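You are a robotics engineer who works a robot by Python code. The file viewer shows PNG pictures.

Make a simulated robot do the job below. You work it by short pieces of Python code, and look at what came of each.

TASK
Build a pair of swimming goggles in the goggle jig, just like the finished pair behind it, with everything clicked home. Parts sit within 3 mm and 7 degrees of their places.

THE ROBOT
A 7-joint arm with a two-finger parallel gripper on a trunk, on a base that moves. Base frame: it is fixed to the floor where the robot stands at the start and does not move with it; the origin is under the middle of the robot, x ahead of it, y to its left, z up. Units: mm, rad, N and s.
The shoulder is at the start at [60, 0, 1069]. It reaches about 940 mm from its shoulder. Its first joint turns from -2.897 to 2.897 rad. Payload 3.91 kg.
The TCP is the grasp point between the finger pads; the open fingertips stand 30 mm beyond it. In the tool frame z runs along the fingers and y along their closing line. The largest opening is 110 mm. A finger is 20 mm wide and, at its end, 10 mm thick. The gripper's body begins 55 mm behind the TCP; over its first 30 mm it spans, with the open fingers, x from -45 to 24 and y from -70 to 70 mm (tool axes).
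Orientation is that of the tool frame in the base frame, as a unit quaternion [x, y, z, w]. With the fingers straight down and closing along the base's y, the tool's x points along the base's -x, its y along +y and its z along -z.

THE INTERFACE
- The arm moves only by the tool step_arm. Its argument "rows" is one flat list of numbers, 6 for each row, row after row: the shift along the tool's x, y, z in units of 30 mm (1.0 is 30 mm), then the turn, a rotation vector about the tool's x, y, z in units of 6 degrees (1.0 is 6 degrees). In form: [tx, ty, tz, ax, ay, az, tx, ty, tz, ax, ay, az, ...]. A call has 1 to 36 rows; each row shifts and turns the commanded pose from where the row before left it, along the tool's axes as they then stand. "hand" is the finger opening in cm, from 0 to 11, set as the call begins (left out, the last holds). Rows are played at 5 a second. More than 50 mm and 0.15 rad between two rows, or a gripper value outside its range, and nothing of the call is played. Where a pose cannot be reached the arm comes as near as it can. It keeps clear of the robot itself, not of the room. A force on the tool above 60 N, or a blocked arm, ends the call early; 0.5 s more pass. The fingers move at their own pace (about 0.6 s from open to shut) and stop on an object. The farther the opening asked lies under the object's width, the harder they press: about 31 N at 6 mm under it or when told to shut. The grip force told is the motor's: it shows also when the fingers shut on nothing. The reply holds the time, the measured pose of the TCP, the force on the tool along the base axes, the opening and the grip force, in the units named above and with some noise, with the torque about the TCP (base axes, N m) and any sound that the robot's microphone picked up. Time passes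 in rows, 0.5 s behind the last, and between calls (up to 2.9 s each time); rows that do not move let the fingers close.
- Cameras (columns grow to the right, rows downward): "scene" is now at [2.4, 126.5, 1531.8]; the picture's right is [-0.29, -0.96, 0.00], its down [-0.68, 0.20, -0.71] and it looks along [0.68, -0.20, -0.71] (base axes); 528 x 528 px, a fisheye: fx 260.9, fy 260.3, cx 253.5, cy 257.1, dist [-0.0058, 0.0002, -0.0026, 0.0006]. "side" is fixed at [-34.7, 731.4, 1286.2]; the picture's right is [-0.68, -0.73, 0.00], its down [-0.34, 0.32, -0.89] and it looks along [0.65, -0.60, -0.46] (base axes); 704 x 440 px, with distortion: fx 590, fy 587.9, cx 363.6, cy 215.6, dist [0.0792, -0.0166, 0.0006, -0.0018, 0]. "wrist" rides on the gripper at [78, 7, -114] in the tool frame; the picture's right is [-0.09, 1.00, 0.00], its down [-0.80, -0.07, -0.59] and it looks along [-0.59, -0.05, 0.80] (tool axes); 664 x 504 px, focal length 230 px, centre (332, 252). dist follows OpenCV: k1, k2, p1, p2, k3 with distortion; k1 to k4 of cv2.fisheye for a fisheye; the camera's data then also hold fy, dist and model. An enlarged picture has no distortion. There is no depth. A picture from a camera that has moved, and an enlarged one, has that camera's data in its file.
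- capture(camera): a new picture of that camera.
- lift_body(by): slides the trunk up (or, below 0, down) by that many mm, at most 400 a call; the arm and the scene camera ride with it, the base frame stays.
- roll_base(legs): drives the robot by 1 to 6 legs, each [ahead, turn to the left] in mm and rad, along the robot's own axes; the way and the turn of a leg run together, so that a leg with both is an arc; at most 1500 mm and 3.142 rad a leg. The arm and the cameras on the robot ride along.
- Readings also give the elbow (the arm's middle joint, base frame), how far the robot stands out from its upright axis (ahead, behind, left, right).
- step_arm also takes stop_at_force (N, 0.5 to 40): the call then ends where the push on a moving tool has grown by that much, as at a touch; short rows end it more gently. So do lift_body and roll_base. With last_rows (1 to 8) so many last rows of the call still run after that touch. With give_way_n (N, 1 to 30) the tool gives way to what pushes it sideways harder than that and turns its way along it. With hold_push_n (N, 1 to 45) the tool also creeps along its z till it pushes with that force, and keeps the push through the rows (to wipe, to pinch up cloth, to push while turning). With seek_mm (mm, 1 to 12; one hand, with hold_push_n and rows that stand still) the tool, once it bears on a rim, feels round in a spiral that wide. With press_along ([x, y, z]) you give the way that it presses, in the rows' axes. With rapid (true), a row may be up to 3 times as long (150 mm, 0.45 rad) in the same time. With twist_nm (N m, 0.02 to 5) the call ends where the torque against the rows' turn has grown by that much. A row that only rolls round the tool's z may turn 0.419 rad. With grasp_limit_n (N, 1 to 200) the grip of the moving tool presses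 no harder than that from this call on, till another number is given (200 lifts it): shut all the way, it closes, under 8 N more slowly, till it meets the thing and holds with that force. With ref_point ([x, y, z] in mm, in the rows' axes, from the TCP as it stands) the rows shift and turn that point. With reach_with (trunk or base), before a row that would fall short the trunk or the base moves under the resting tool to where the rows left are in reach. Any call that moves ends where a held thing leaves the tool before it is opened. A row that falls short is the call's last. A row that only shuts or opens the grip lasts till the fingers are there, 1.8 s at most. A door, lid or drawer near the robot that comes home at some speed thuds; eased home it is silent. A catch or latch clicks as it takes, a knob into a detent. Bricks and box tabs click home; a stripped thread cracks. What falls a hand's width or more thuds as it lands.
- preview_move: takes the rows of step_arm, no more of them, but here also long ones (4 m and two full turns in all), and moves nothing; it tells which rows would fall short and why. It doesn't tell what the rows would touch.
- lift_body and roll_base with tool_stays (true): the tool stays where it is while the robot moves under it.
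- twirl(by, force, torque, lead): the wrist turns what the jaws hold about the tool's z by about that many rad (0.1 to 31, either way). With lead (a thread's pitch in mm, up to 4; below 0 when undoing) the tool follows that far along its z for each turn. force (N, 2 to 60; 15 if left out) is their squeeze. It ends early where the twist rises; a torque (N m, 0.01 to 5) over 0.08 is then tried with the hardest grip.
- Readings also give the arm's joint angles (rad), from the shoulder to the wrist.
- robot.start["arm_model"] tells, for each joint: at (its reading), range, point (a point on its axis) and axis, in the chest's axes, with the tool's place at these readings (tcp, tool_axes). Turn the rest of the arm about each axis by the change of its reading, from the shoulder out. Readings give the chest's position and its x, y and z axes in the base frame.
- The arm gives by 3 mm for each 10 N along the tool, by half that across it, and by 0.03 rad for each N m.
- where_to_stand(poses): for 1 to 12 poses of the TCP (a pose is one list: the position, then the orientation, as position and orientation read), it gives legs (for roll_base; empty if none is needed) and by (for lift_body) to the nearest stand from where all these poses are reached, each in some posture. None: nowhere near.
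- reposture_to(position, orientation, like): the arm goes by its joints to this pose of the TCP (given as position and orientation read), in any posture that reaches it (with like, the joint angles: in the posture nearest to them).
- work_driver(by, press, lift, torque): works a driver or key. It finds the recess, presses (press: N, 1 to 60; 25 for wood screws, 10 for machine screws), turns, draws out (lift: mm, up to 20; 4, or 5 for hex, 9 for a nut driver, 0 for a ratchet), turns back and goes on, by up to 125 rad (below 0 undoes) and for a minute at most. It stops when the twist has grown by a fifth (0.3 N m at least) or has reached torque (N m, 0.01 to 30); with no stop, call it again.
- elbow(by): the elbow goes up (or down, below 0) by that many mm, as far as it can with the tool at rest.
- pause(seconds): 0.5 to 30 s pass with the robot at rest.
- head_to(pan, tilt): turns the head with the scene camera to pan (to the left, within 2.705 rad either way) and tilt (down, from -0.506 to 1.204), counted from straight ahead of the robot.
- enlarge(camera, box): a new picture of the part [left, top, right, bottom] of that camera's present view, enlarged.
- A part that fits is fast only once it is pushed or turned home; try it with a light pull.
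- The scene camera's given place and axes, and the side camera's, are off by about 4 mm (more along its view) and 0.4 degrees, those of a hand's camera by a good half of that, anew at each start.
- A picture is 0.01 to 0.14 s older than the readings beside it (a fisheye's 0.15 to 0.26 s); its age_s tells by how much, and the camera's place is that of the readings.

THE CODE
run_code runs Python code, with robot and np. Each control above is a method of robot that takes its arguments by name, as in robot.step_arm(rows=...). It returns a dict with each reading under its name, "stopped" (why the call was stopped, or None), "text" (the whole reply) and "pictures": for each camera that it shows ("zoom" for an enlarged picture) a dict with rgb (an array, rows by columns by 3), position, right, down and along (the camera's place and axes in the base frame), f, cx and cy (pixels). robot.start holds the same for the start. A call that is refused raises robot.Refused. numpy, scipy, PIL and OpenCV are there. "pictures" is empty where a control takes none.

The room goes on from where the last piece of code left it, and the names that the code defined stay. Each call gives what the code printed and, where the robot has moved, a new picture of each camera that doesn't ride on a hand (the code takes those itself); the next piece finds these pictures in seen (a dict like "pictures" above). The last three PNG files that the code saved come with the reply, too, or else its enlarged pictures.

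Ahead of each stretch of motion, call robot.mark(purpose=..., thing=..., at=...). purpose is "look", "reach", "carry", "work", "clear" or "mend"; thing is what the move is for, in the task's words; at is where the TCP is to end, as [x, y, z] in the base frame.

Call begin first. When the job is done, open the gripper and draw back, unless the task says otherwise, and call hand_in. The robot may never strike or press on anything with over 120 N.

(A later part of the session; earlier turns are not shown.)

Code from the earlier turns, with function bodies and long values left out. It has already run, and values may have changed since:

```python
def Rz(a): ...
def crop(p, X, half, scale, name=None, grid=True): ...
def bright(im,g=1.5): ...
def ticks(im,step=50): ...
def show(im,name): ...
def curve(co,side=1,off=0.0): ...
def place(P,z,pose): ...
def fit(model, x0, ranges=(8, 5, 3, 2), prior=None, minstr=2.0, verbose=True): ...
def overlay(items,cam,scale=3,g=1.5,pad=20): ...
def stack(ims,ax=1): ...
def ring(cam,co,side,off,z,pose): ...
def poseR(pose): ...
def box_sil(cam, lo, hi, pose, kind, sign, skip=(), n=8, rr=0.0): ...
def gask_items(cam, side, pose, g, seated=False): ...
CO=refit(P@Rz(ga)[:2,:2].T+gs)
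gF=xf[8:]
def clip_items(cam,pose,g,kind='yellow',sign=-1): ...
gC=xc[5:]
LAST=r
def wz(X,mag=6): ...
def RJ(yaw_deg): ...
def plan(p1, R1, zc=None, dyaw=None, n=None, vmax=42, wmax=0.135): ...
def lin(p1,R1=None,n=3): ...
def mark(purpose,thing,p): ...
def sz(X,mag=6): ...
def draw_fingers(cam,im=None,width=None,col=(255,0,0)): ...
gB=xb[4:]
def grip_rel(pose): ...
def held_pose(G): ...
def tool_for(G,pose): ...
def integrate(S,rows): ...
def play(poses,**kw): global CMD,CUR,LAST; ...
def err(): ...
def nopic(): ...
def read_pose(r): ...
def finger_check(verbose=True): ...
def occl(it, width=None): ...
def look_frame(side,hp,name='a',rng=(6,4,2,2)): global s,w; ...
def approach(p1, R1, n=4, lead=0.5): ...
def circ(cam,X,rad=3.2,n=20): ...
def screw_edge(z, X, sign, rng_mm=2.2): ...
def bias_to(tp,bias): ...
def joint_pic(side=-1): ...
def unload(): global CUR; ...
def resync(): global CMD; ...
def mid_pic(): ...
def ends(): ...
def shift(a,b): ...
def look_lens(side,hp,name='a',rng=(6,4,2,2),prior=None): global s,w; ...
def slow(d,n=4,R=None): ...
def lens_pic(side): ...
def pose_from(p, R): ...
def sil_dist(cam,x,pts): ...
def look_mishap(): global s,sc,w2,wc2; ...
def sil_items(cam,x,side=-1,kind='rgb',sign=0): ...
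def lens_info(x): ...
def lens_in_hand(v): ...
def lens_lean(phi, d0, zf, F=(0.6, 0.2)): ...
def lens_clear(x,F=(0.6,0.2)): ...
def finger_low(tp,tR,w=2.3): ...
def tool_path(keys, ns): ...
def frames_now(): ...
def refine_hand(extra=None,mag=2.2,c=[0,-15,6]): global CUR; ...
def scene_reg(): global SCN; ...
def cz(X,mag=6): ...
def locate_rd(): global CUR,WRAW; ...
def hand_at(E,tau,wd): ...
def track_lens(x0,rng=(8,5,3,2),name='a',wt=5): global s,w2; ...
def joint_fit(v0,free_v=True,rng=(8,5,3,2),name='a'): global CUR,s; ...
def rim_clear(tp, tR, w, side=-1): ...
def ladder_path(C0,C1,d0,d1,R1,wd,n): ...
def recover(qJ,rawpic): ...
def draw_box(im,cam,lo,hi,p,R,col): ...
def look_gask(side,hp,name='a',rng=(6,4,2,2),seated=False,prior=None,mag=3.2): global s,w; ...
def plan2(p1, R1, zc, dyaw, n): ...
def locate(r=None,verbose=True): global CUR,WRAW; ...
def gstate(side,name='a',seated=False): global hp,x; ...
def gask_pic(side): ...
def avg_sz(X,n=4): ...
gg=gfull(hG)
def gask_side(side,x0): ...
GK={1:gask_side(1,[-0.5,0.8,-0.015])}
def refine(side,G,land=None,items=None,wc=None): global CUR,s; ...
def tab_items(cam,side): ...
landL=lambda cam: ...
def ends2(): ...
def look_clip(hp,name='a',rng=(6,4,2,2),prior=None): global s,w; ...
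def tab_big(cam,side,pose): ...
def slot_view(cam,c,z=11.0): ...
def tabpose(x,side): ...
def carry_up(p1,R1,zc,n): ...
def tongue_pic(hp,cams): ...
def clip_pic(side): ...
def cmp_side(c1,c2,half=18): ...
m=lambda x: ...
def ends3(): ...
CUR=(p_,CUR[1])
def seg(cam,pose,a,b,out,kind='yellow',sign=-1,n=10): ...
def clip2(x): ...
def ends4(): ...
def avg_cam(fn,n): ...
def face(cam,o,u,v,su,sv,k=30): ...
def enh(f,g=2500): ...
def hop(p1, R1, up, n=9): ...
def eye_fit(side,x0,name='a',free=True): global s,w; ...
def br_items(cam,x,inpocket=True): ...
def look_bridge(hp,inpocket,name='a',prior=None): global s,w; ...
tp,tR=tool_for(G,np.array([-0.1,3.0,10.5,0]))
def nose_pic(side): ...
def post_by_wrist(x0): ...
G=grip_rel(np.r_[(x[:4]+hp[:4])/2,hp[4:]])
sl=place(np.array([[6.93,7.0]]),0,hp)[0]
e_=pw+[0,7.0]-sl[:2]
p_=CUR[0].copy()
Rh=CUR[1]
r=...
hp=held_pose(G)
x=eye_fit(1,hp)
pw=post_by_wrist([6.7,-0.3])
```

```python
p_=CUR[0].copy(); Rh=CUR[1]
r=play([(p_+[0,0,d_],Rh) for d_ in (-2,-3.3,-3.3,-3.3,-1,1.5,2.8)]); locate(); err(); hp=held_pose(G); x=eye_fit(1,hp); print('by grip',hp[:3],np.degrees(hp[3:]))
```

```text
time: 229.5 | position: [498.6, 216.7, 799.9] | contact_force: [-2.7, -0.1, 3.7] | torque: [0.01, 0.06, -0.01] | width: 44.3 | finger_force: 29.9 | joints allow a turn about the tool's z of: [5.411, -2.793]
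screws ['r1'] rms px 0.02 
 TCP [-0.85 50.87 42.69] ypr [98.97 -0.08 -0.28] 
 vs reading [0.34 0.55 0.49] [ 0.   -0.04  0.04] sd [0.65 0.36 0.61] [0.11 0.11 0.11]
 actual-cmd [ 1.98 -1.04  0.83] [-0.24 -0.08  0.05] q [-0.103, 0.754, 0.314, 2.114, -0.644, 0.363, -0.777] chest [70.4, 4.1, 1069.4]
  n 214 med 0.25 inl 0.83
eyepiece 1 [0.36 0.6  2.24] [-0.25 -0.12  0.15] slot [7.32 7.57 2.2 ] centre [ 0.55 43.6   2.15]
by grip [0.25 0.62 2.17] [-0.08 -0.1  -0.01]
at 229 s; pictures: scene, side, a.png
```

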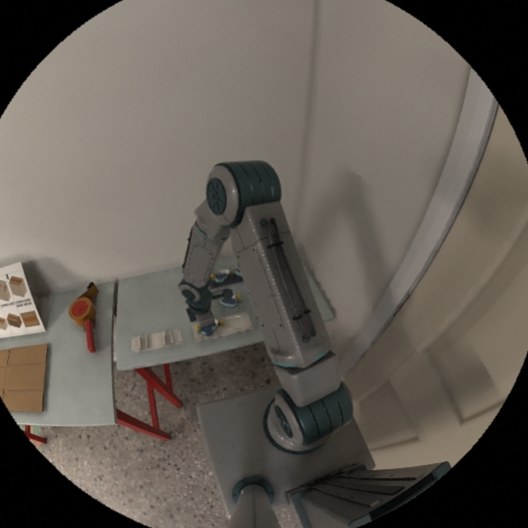

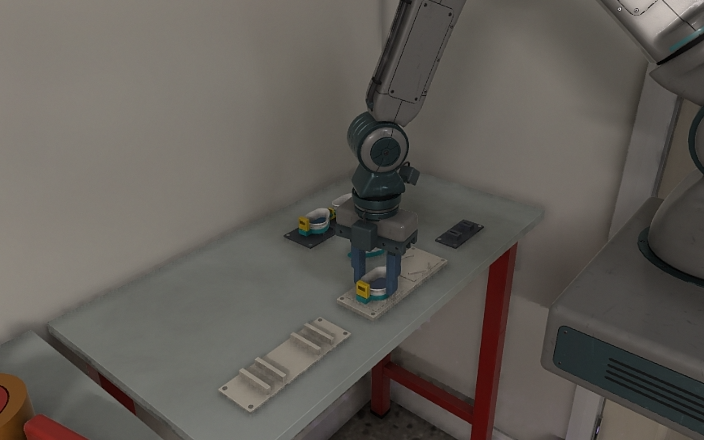

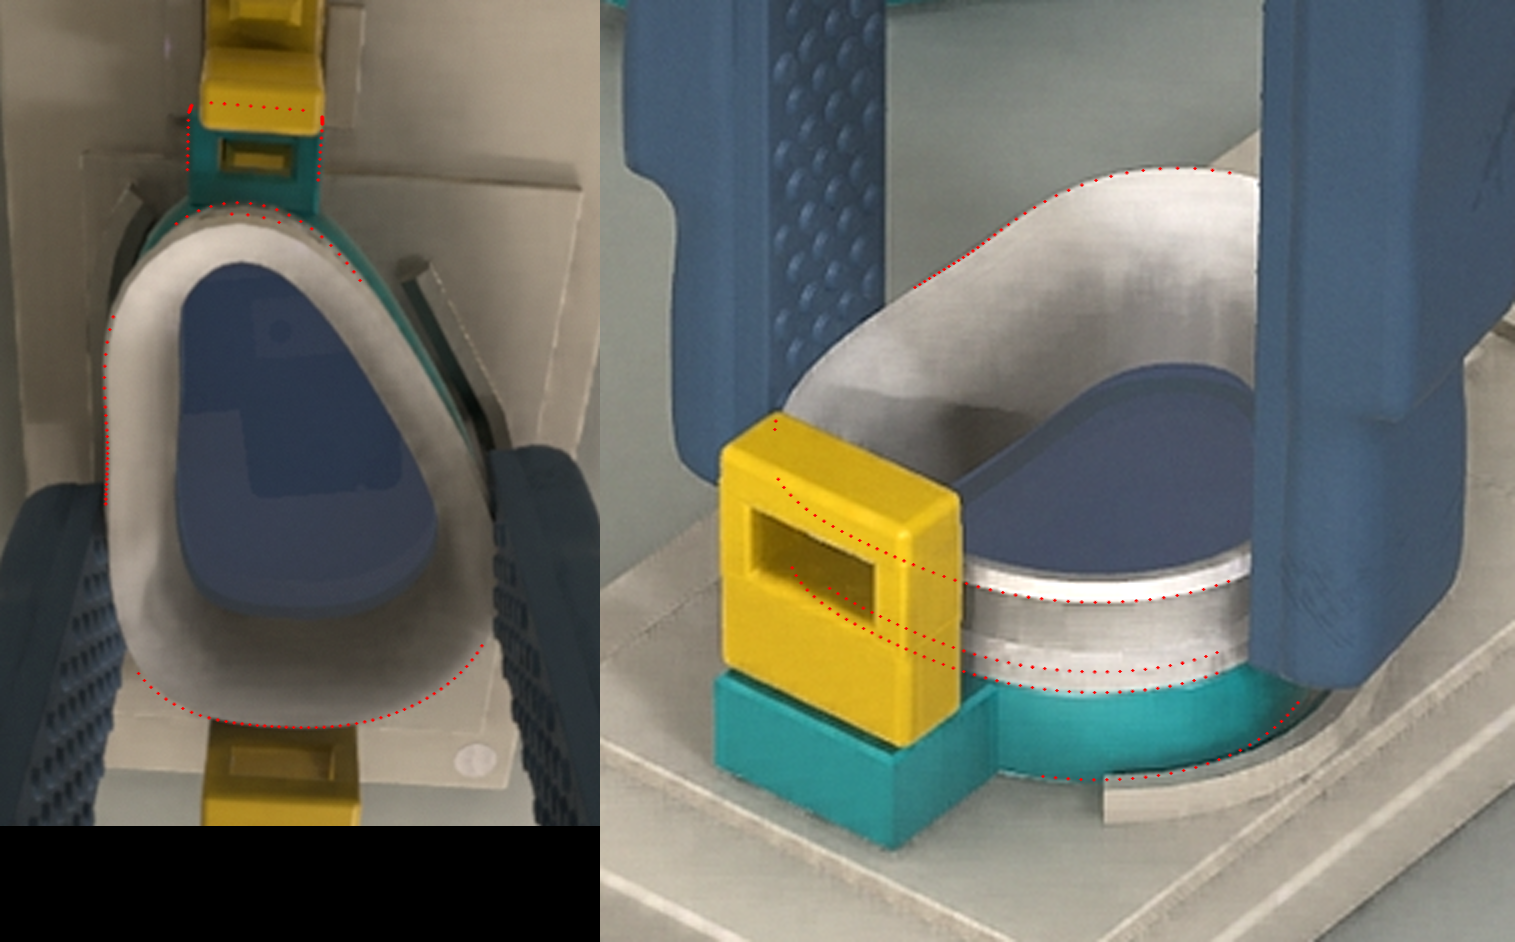

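```python
xRe=np.array([92.2,-5.8,-7.6,0.01]); gp=np.r_[(xRe[:3]+Rz(xRe[3])@[-1.5,-50.0,0])[:2],33.6]; mark('mend','right eyepiece',gp)
play([CUR],hand=6.2)
if LAST['width']>55 and LAST['stopped'] is None:
    ps=plan(gp+[0,0,19],RJ(82),zc=72,n=10); print([np.round(p_,0) for p_,_ in ps])
    play(ps); locate(); err(); xRe=eye_fit(-1,xRe); GK[1]=gask_side(1,[0.2,0.6,0])
    gp=np.r_[(xRe[:3]+Rz(xRe[3])@[-1.5,-50.0,0])[:2],33.6]
    if np.linalg.norm(xRe[:2]-[92.2,-5.8])<3:
        play(approach(gp,RJ(81.4+np.degrees(xRe[3])),4,0.6)); locate(); err(); print('aim',gp)
        if np.linalg.norm(CUR[0]-gp)<2.4:
            play([CUR]*2,hand=3.8); locate(); x=eye_fit(-1,np.r_[xRe,0,0],'c')
c=[7,-3,8]; show(stack([bright(crop(wz(c,6),c,(100,100),3.5)['rgb'],1.5),bright(crop(sz(c),c,(60,58),6)['rgb'],1.5)]),'b')
```

```text
time: 230.4 | position: [498.6, 217.0, 800.1] | contact_force: [0.5, 0.0, -1.3] | mean force: [-0.19, -0.37, 0.04] | torque: [0.04, 0.01, -0.01] | width: 62.5 | finger_force: 0.1 | joints allow a turn about the tool's z of: [5.411, -2.793]
[array([-1., 51., 49.]), array([ 1., 48., 62.]), array([11., 38., 71.]), array([25., 21., 72.]), array([42.,  1., 72.]), array([ 60., -20.,  72.]), array([ 76., -38.,  70.]), array([ 87., -51.,  63.]), array([ 91., -56.,  56.]), array([ 91., -56.,  53.])]
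time: 232.9 | position: [605.6, 123.3, 809.2] | contact_force: [-0.7, 0.2, 0.1] | torque: [-0.04, 0.01, -0.02] | width: 62.5 | finger_force: 0.1 | joints allow a turn about the tool's z of: [5.236, -2.618]
screws ['j3', 'r2'] rms px 0.03 
 TCP [ 91.89 -57.36  51.05] ypr [82.33  0.03  0.17] 
 vs reading [-0.05 -0.44 -0.45] [ 0.01  0.01 -0.09] sd [0.16 0.13 0.22] [0.11 0.11 0.02]
 actual-cmd [ 2.23 -2.96 -0.64] [ 0.09 -0.05  0.22] q [0.18, 0.826, 0.346, 1.885, -0.522, 0.522, -0.913] chest [70.6, 4.0, 1069.7]
  n 524 med 0.35 inl 0.76
eyepiece -1 [92.01 -5.62 -7.64] [0.91] slot [ 99.05 -12.51  -7.64] centre [ 92.69 -48.62  -7.64]
  n 163 med 0.20 inl 0.85
gasket 1 [1.62 0.79] 1.0713906461100582
time: 234.0 | position: [603.8, 124.5, 790.5] | contact_force: [0.6, 0.8, 0.0] | torque: [0.01, -0.01, -0.01] | width: 62.5 | finger_force: 0.0 | joints allow a turn about the tool's z of: [5.236, -2.618]
screws ['j3', 'r2'] rms px 0.01 
 TCP [ 90.67 -55.2   33.34] ypr [81.84  0.08  0.06] 
 vs reading [0.36 0.29 0.54] [-0.02 -0.01 -0.02] sd [0.14 0.11 0.22] [0.11 0.11 0.02]
 actual-cmd [ 1.54 -2.53 -0.9 ] [-0.38  0.02  0.27] q [0.157, 0.86, 0.321, 1.88, -0.534, 0.489, -0.888] chest [70.8, 4.1, 1069.7]
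aim [ 91.3  -55.64  33.6 ]
time: 234.8 | position: [603.4, 124.6, 790.5] | contact_force: [-0.4, 0.1, -1.2] | mean force: [0.08, -0.17, 0.06] | torque: [0.0, -0.01, -0.01] | width: 44.9 | finger_force: 30.9 | joints allow a turn about the tool's z of: [5.236, -2.618]
screws ['j3'] rms px 0.01 
 TCP [ 90.33 -54.99  32.77] ypr [81.85  0.1   0.06] 
 vs reading [ 0.39  0.34 -0.03] [ 0.   -0.01 -0.  ] sd [0.25 0.23 0.75] [0.11 0.11 0.11]
  n 370 med 0.37 inl 0.78
eyepiece -1 [91.1  -5.21 -7.48] [ 0.47 -0.   -0.05] slot [ 98.09 -12.16  -7.47] centre [ 91.46 -48.21  -7.48]
at 235 s; pictures: scene, side, a.png, c.png, b.png
```

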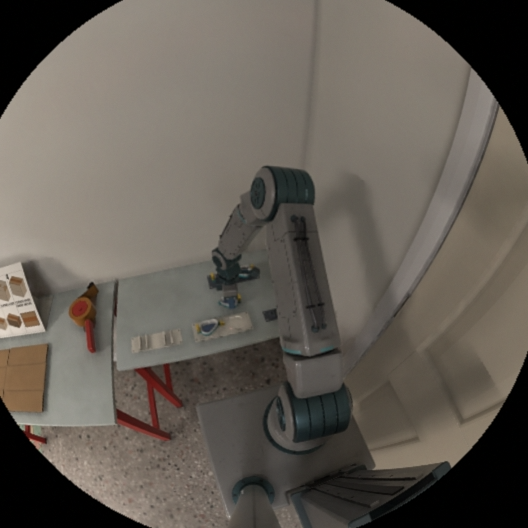

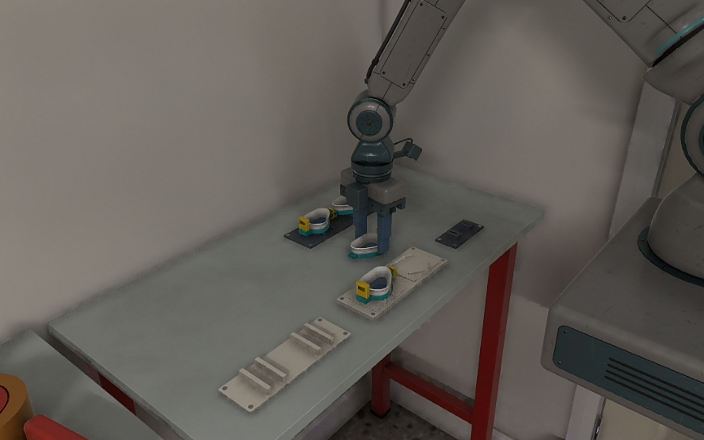

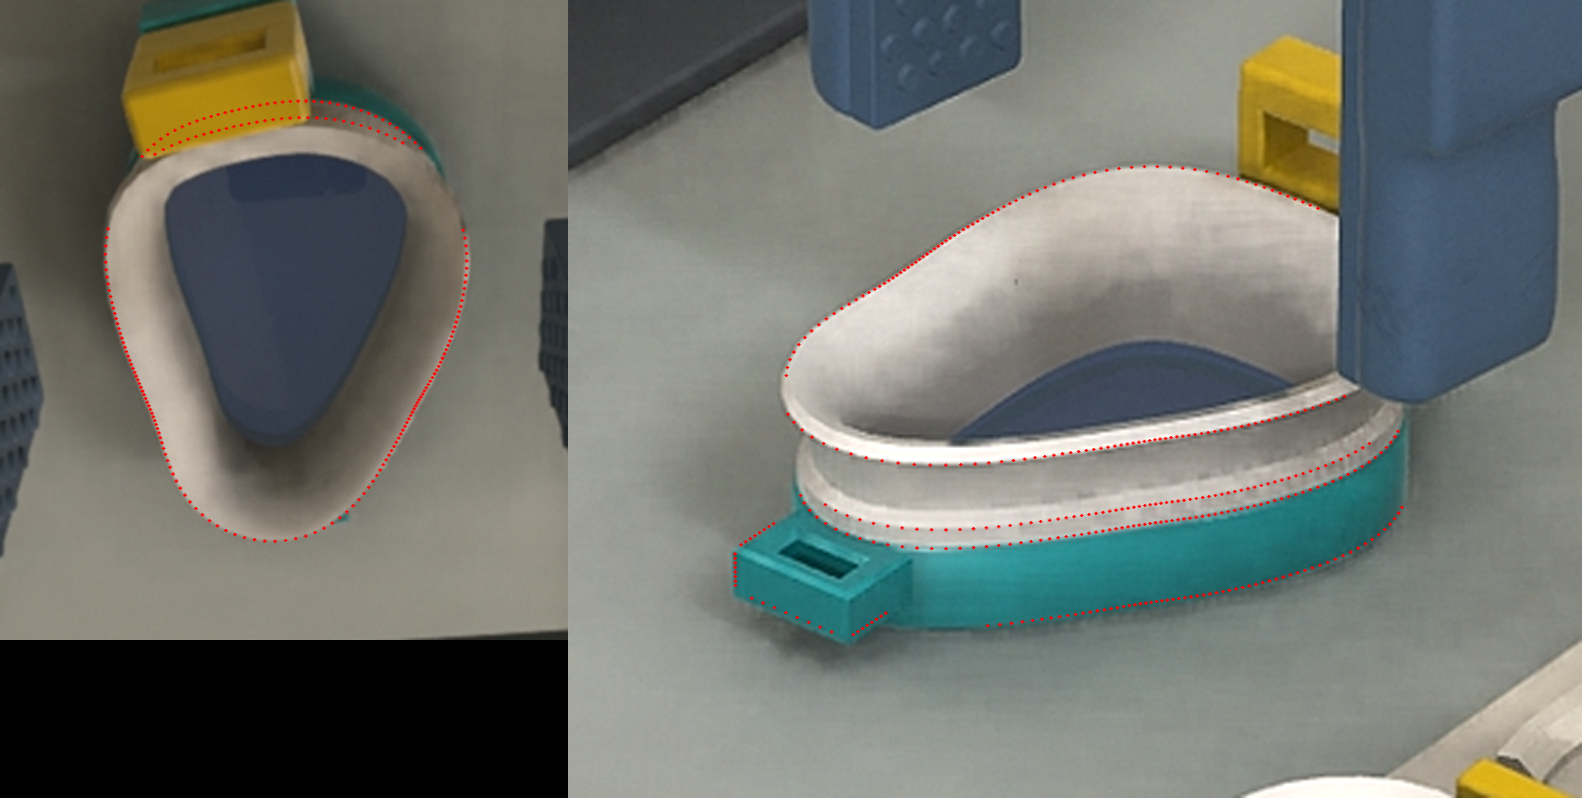

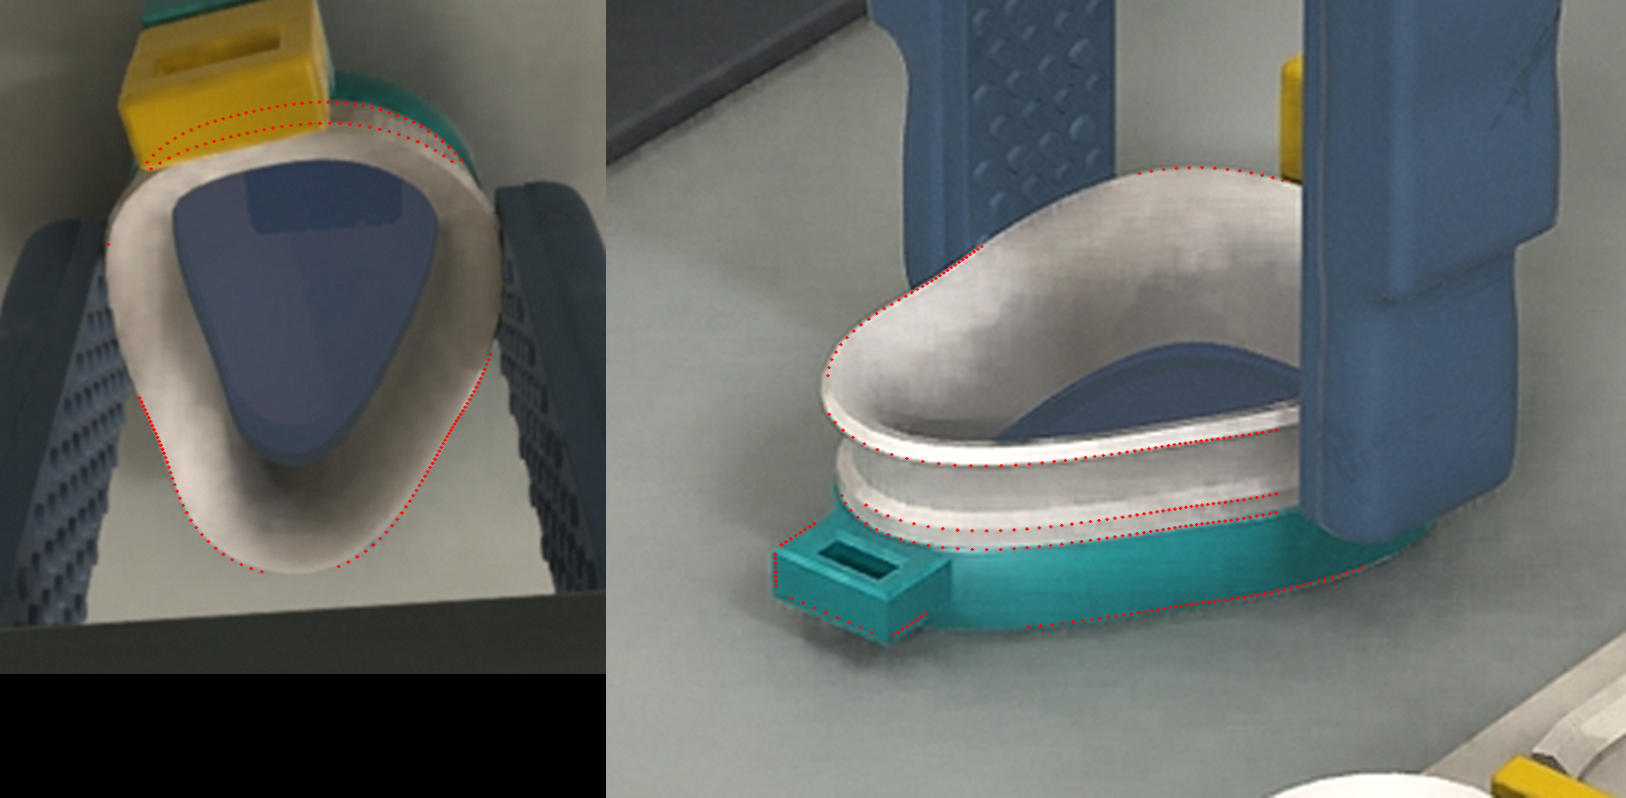

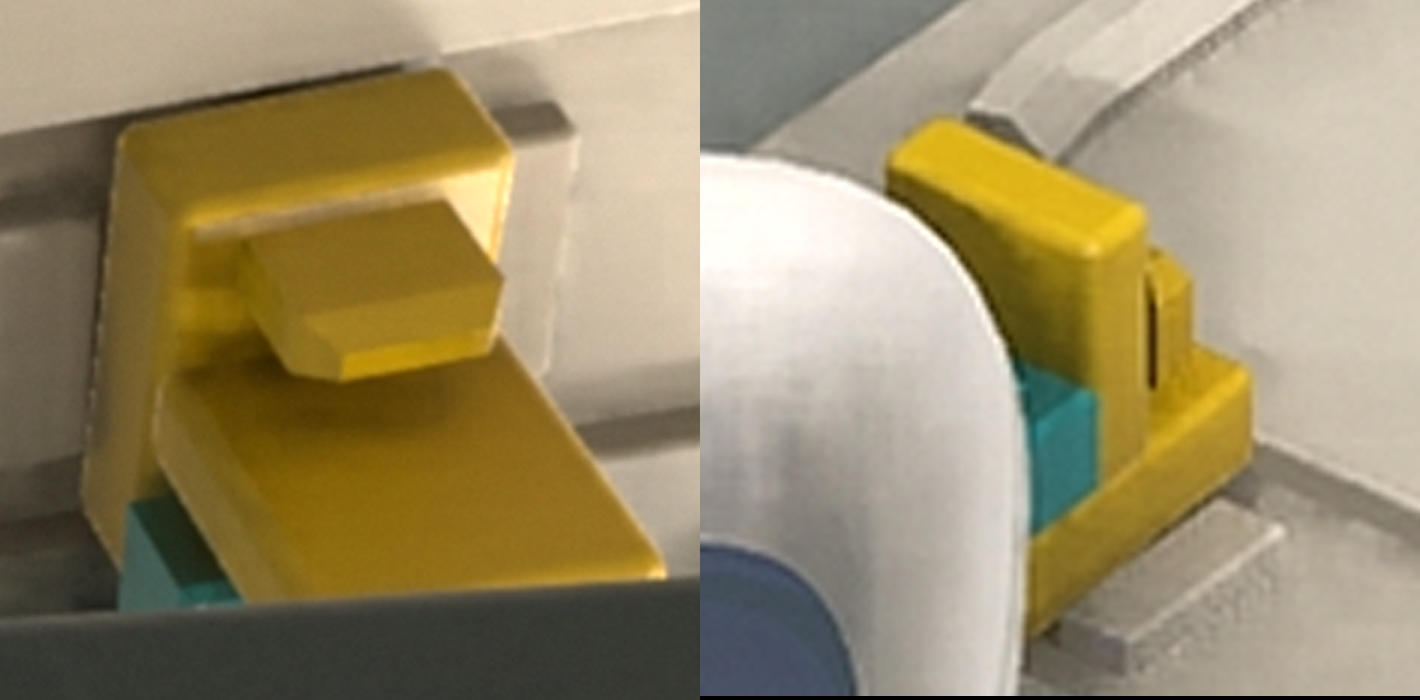

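```python
wb=wz([7,-3,8],6); sb=sz([7,0,10])
def br2(x):
    pz=np.r_[x[:2],-0.05,x[2]]; it=box_sil(sb,[-gB[3],-gB[4],16],[gB[3],gB[4],gB[5]],pz,'yellow',-1,skip=[(2,0)],rr=0.5)
    return it+box_sil(wb,[-gB[0],-gB[1],0],[gB[0],-1,gB[2]],pz,'yellow',-1,skip=[(1,1)],rr=0.5)
xb=fit(br2,[7,0.2,0],(8,5,3,2)); PR=xb[:2]+(Rz(xb[2])@[0,-7,0])[:2]; print('bridge',xb[:2],np.degrees(xb[2]),'prong',PR)
G=grip_rel(np.r_[x[:2],-7.9,x[3],0,0])
tp,tR=tool_for(G,np.array([PR[0]-6.93,-3.0,11.0,0])); mark('mend','right eyepiece',tp+[0,3,-8.7])
play(hop(bias_to(tp,[1.3,-1.8,0.0]),tR,30,12)); locate(); err(); hp=held_pose(G); print('by grip',hp[:3],np.degrees(hp[3:]),'slot',place(np.array([[6.93,-7.0]]),0,hp)[0])
x=eye_fit(-1,hp); show(nose_pic(-1),'b')
```

```text
n 51 med 0.57 inl 0.67
bridge [7.41 0.29] -4.0014199133757655 prong [ 6.92 -6.69]
time: 237.5 | position: [513.2, 113.8, 808.9] | contact_force: [-0.2, -0.9, 0.4] | torque: [0.03, 0.02, 0.01] | width: 44.9 | finger_force: 30.5 | joints allow a turn about the tool's z of: [5.411, -2.793]
screws ['j2', 'c0', 'c1'] rms px 0.11 
 TCP [ -1.69 -52.49  50.35] ypr [81.42 -0.05 -0.08] 
 vs reading [-0.8   1.12 -0.85] [ 0.04 -0.01 -0.03] sd [0.13 0.12 0.22] [0.11 0.11 0.05]
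 actual-cmd [ 0.89 -0.96 -0.87] [-0.33 -0.11  0.14] q [0.096, 0.696, 0.251, 2.203, -0.567, 0.304, -0.775] chest [70.8, 4.1, 1069.7]
by grip [-0.44 -2.83  9.55] [ 0.03 -0.15 -0.14] slot [ 6.5  -9.83  9.59]
  n 327 med 0.27 inl 0.77
eyepiece -1 [-0.28 -2.82  9.65] [-0.05 -0.05 -0.27] slot [ 6.64 -9.83  9.69] centre [ -0.32 -45.82   9.69]
at 237 s; pictures: scene, side, a.png, b.png
```

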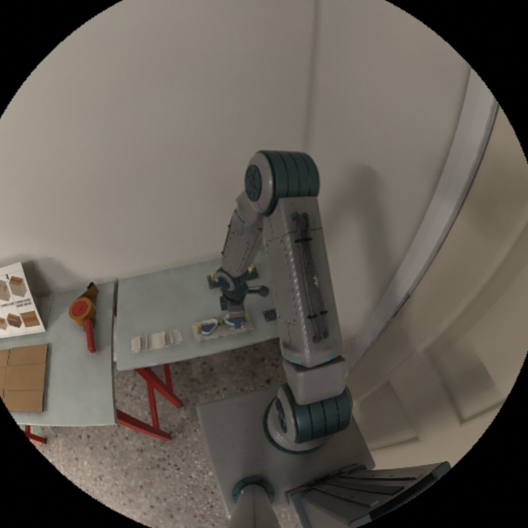

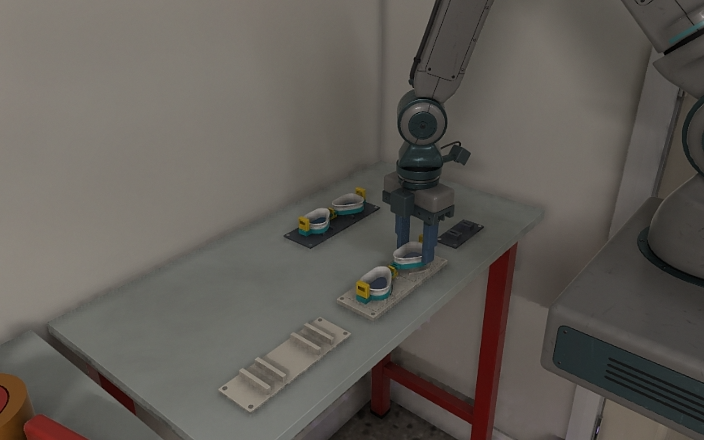

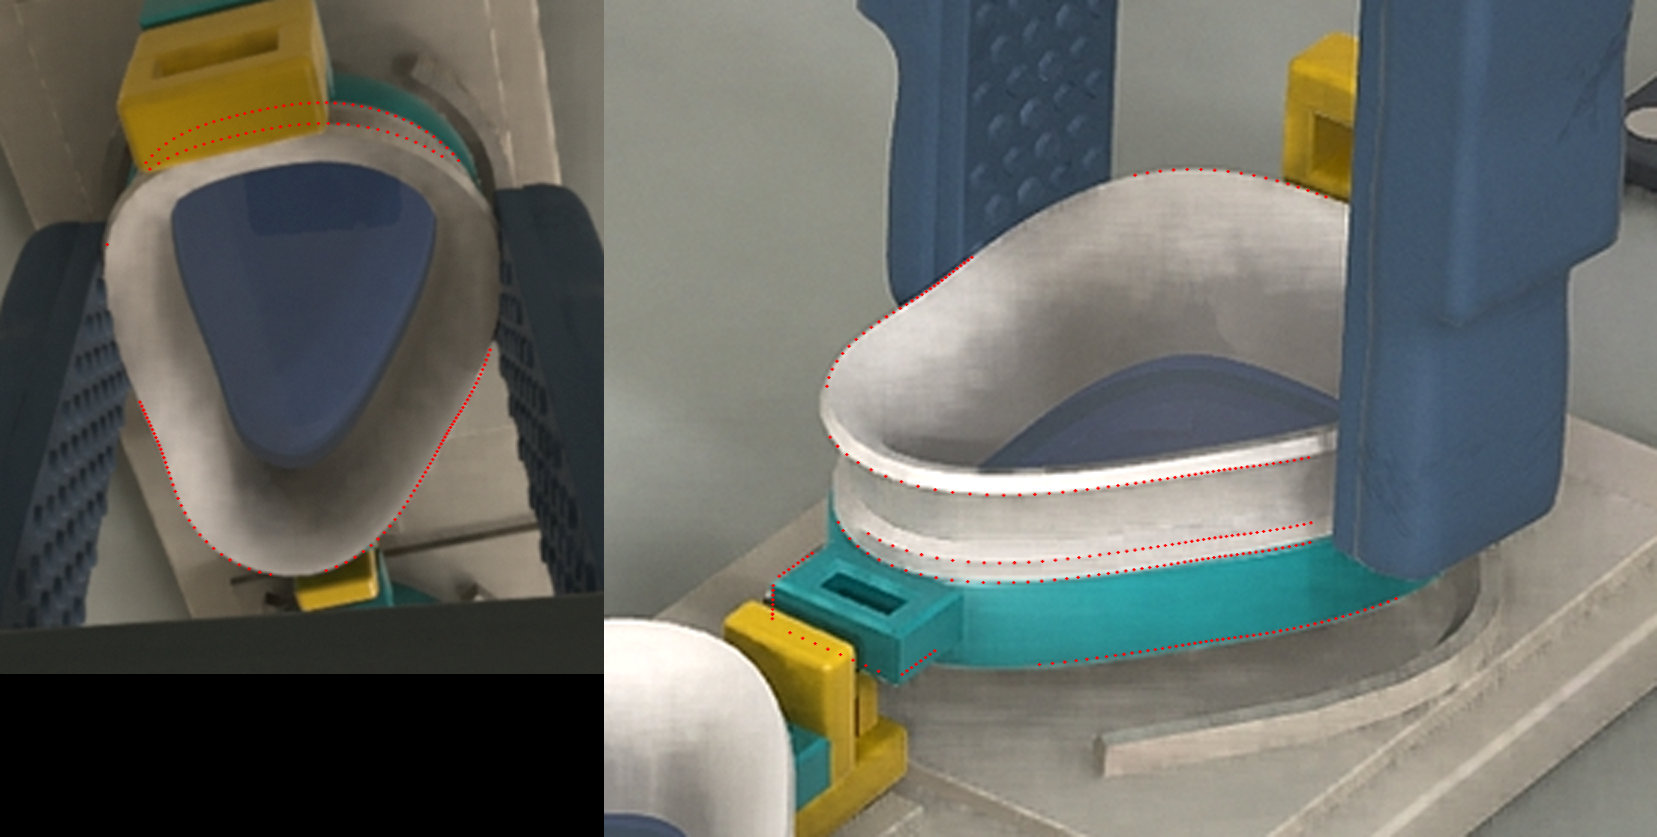

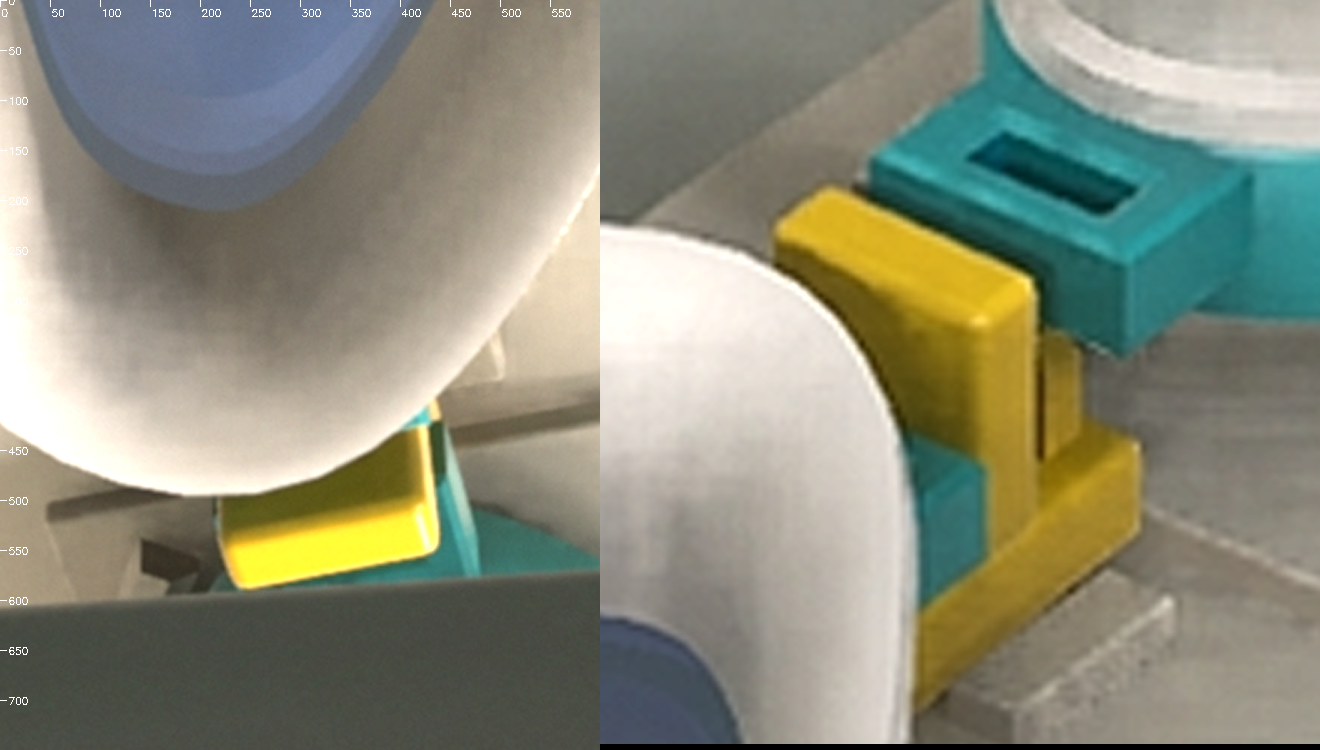

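```python
G=grip_rel(np.r_[(x[:4]+hp[:4])/2,hp[4:]])
r=play(approach(CUR[0]+[0.35,2.75,-2.6],CUR[1],3,0.6)); locate(); err(); hp=held_pose(G); sl=place(np.array([[6.93,-7.0]]),0,hp)[0]; print('by grip',hp[:3],np.degrees(hp[3:]),'slot',sl)
e_=np.array([7.1,-6.75])-sl[:2]; print('off',e_); show(nose_pic(-1),'b')
if np.abs(e_).max()<0.85 and abs(r['contact_force'][2])<2.5:
    mark('work','right eyepiece',CUR[0]+[0,0,2.1-hp[2]])
    r=play(approach(CUR[0]+np.r_[0.6*e_,2.1-hp[2]-6.0],CUR[1],7,0.35)); locate(); err(); hp=held_pose(G); print('by grip',hp[:3],np.degrees(hp[3:])); x=eye_fit(-1,hp); show(nose_pic(-1),'c')
```

```text
time: 238.2 | position: [513.0, 117.4, 804.7] | contact_force: [-0.1, 0.8, -0.5] | torque: [-0.03, 0.01, 0.03] | width: 44.9 | finger_force: 30.1 | joints allow a turn about the tool's z of: [5.411, -2.793]
screws ['j2', 'c0', 'c1'] rms px 0.10 
 TCP [ -1.31 -49.46  47.97] ypr [81.44 -0.11 -0.08] 
 vs reading [-0.71  0.55  0.97] [-0.02 -0.01 -0.01] sd [0.13 0.11 0.23] [0.11 0.11 0.04]
 actual-cmd [ 0.94 -0.69 -0.66] [-0.3  -0.16  0.14] q [0.084, 0.703, 0.248, 2.199, -0.567, 0.298, -0.768] chest [70.8, 4.0, 1069.7]
by grip [0.   0.16 7.17] [ 0.02 -0.21 -0.14] slot [ 6.93 -6.84  7.21]
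off [0.17 0.09]
time: 239.7 | position: [512.6, 116.8, 800.0] | contact_force: [-1.0, -0.9, 18.9] | torque: [-0.07, 0.1, 0.0] | width: 44.9 | finger_force: 30.6 | joints allow a turn about the tool's z of: [5.411, -2.793]
screws ['j2', 'c0', 'c1'] rms px 0.15 
 TCP [ -1.16 -50.16  42.85] ypr [81.41 -0.11 -0.1 ] 
 vs reading [-0.09  0.4   0.54] [-0.01 -0.03 -0.04] sd [0.12 0.1  0.22] [0.11 0.11 0.04]
 actual-cmd [ 0.95 -1.46  5.29] [-0.34 -0.16  0.12] q [0.075, 0.717, 0.234, 2.194, -0.574, 0.288, -0.761] chest [70.3, 5.0, 1069.6]
by grip [ 0.19 -0.53  2.05] [-0.01 -0.2  -0.16]
  n 337 med 0.28 inl 0.82
eyepiece -1 [ 0.19 -0.56  2.4 ] [ 0.11  0.07 -0.25] slot [ 7.13 -7.55  2.42] centre [  0.27 -43.56   2.34]
at 240 s; pictures: scene, side, b.png, a.png, c.png
```

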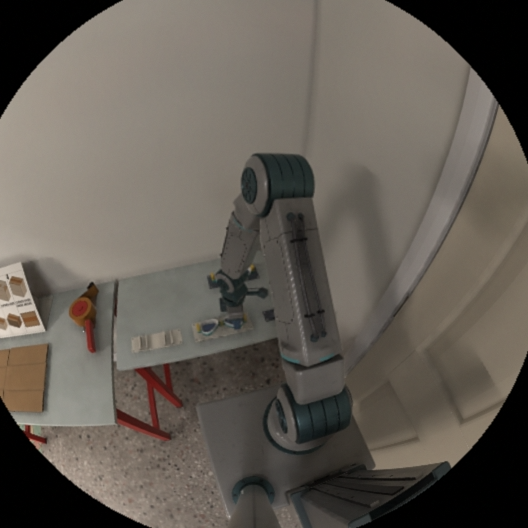

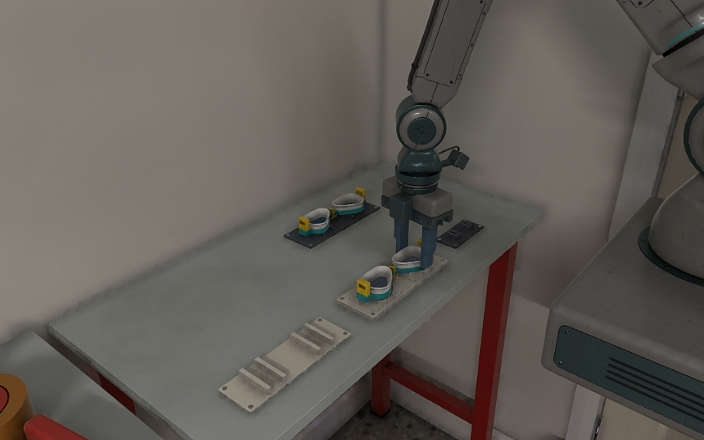

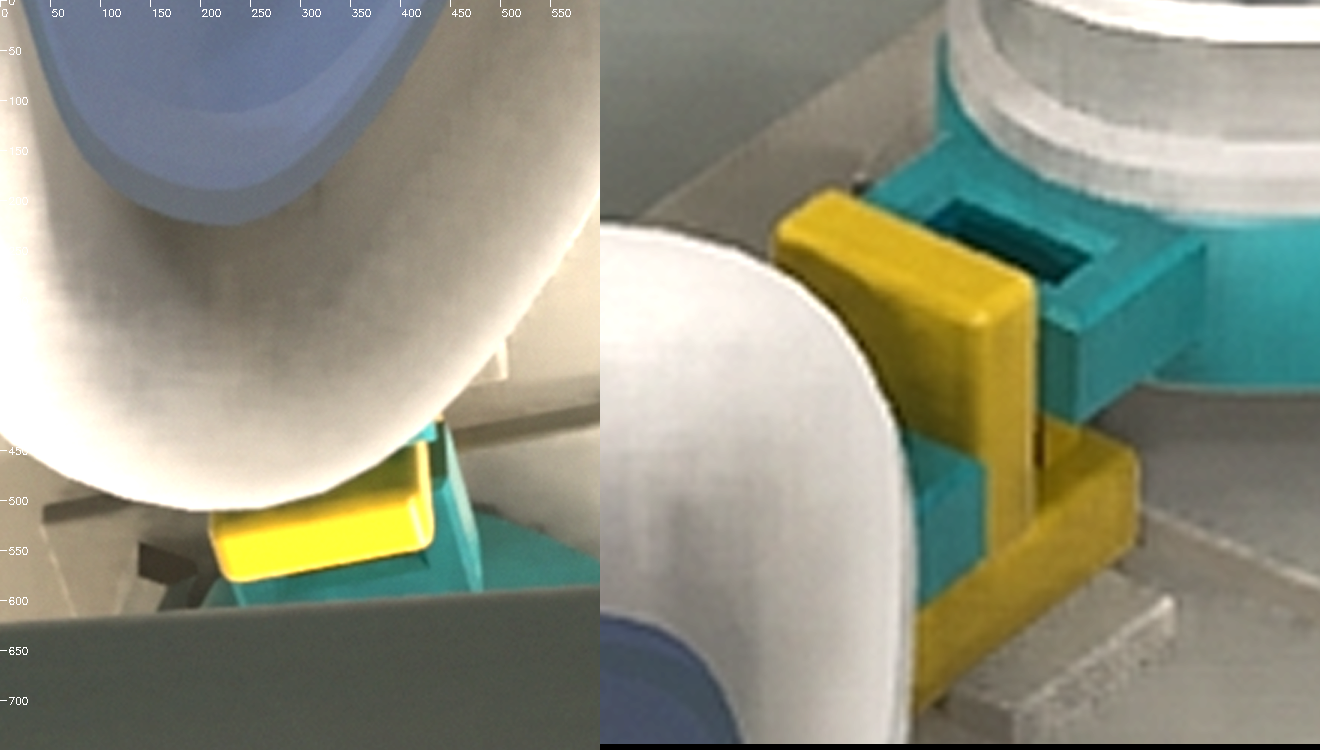

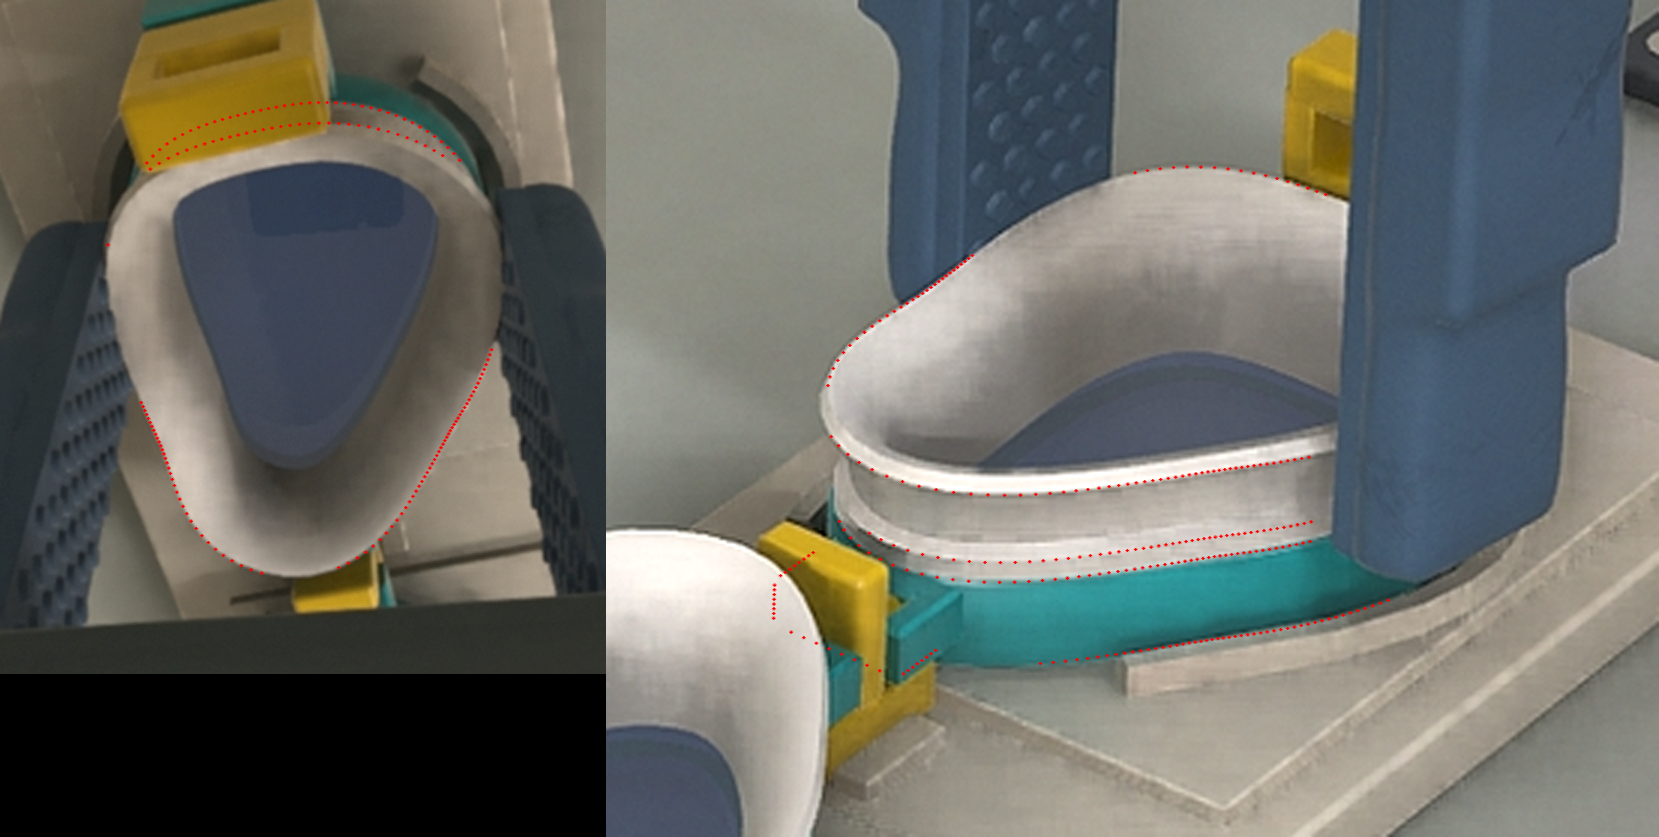

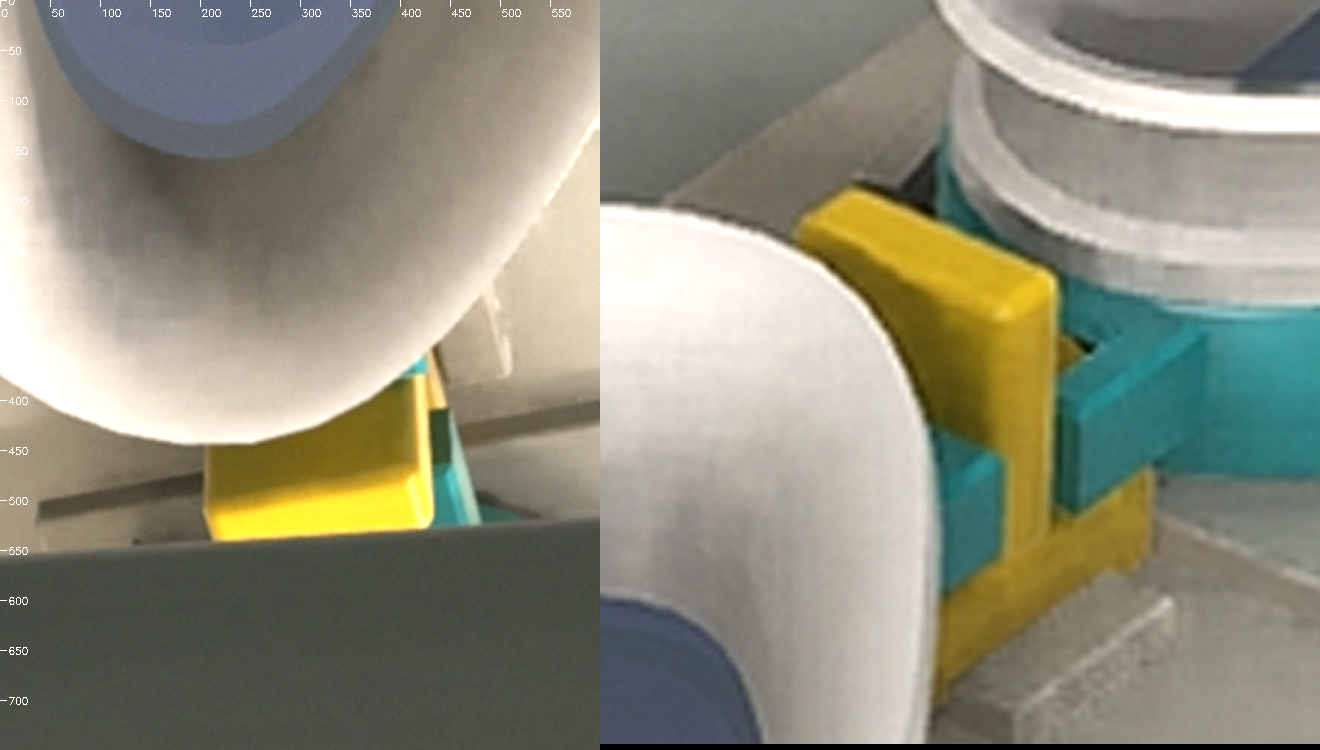

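```python
s0=avg_sz([0,40,12],2); show(bright(crop(s0,[0,40,12],(190,140),3.4)['rgb'],1.4),'a')
def clip_side_items(cam,x,side):
    pz=x.copy(); pz[:3]=x[:3]+poseR(x)@[0,79.3*side,8.85]; return clip_items(cam,pz,gC)
def left_model(cam):
    def m(x):
        g_=x.copy(); g_[:3]=x[:3]+4.55*poseR(x)[:,2]; it=gask_items(cam,1,g_,gg,True); P,_=curve(CO,1,3)
        vis=~((P[:,1]>50)&(P[:,0]>-6)); it=[(a,X,b,c,mk&vis,k,sg) for a,X,b,c,mk,k,sg in it]
        X,Tn,Nn,f=ring(cam,CO,1,gF[1],0.4,x); return it+clip_side_items(cam,x,1)+[(cam,X,Tn,Nn,(f>0.3)&(P[:,0]<-13)&(P[:,1]>60),'rgb',0)]
    return m
xx=fit(left_model(s0),[0,-0.5,2.5,0,0.02,0],(8,5,3,2),prior=lambda x:np.tile([(x[0]-0.2)*0.5],10)); print(xx[:3],np.degrees(xx[3:]),'outer end',place(np.array([[0,79.3]]),0,xx))
show(overlay(left_model(s0)(xx),s0,3,pad=40),'b')
```

```text
n 246 med 0.17 inl 0.87
[ 0.53 -0.46  2.89] [-0.05  1.25 -0.01] outer end [[ 0.59 78.82  4.62]]
at 240 s; pictures: a.png, b.png
```

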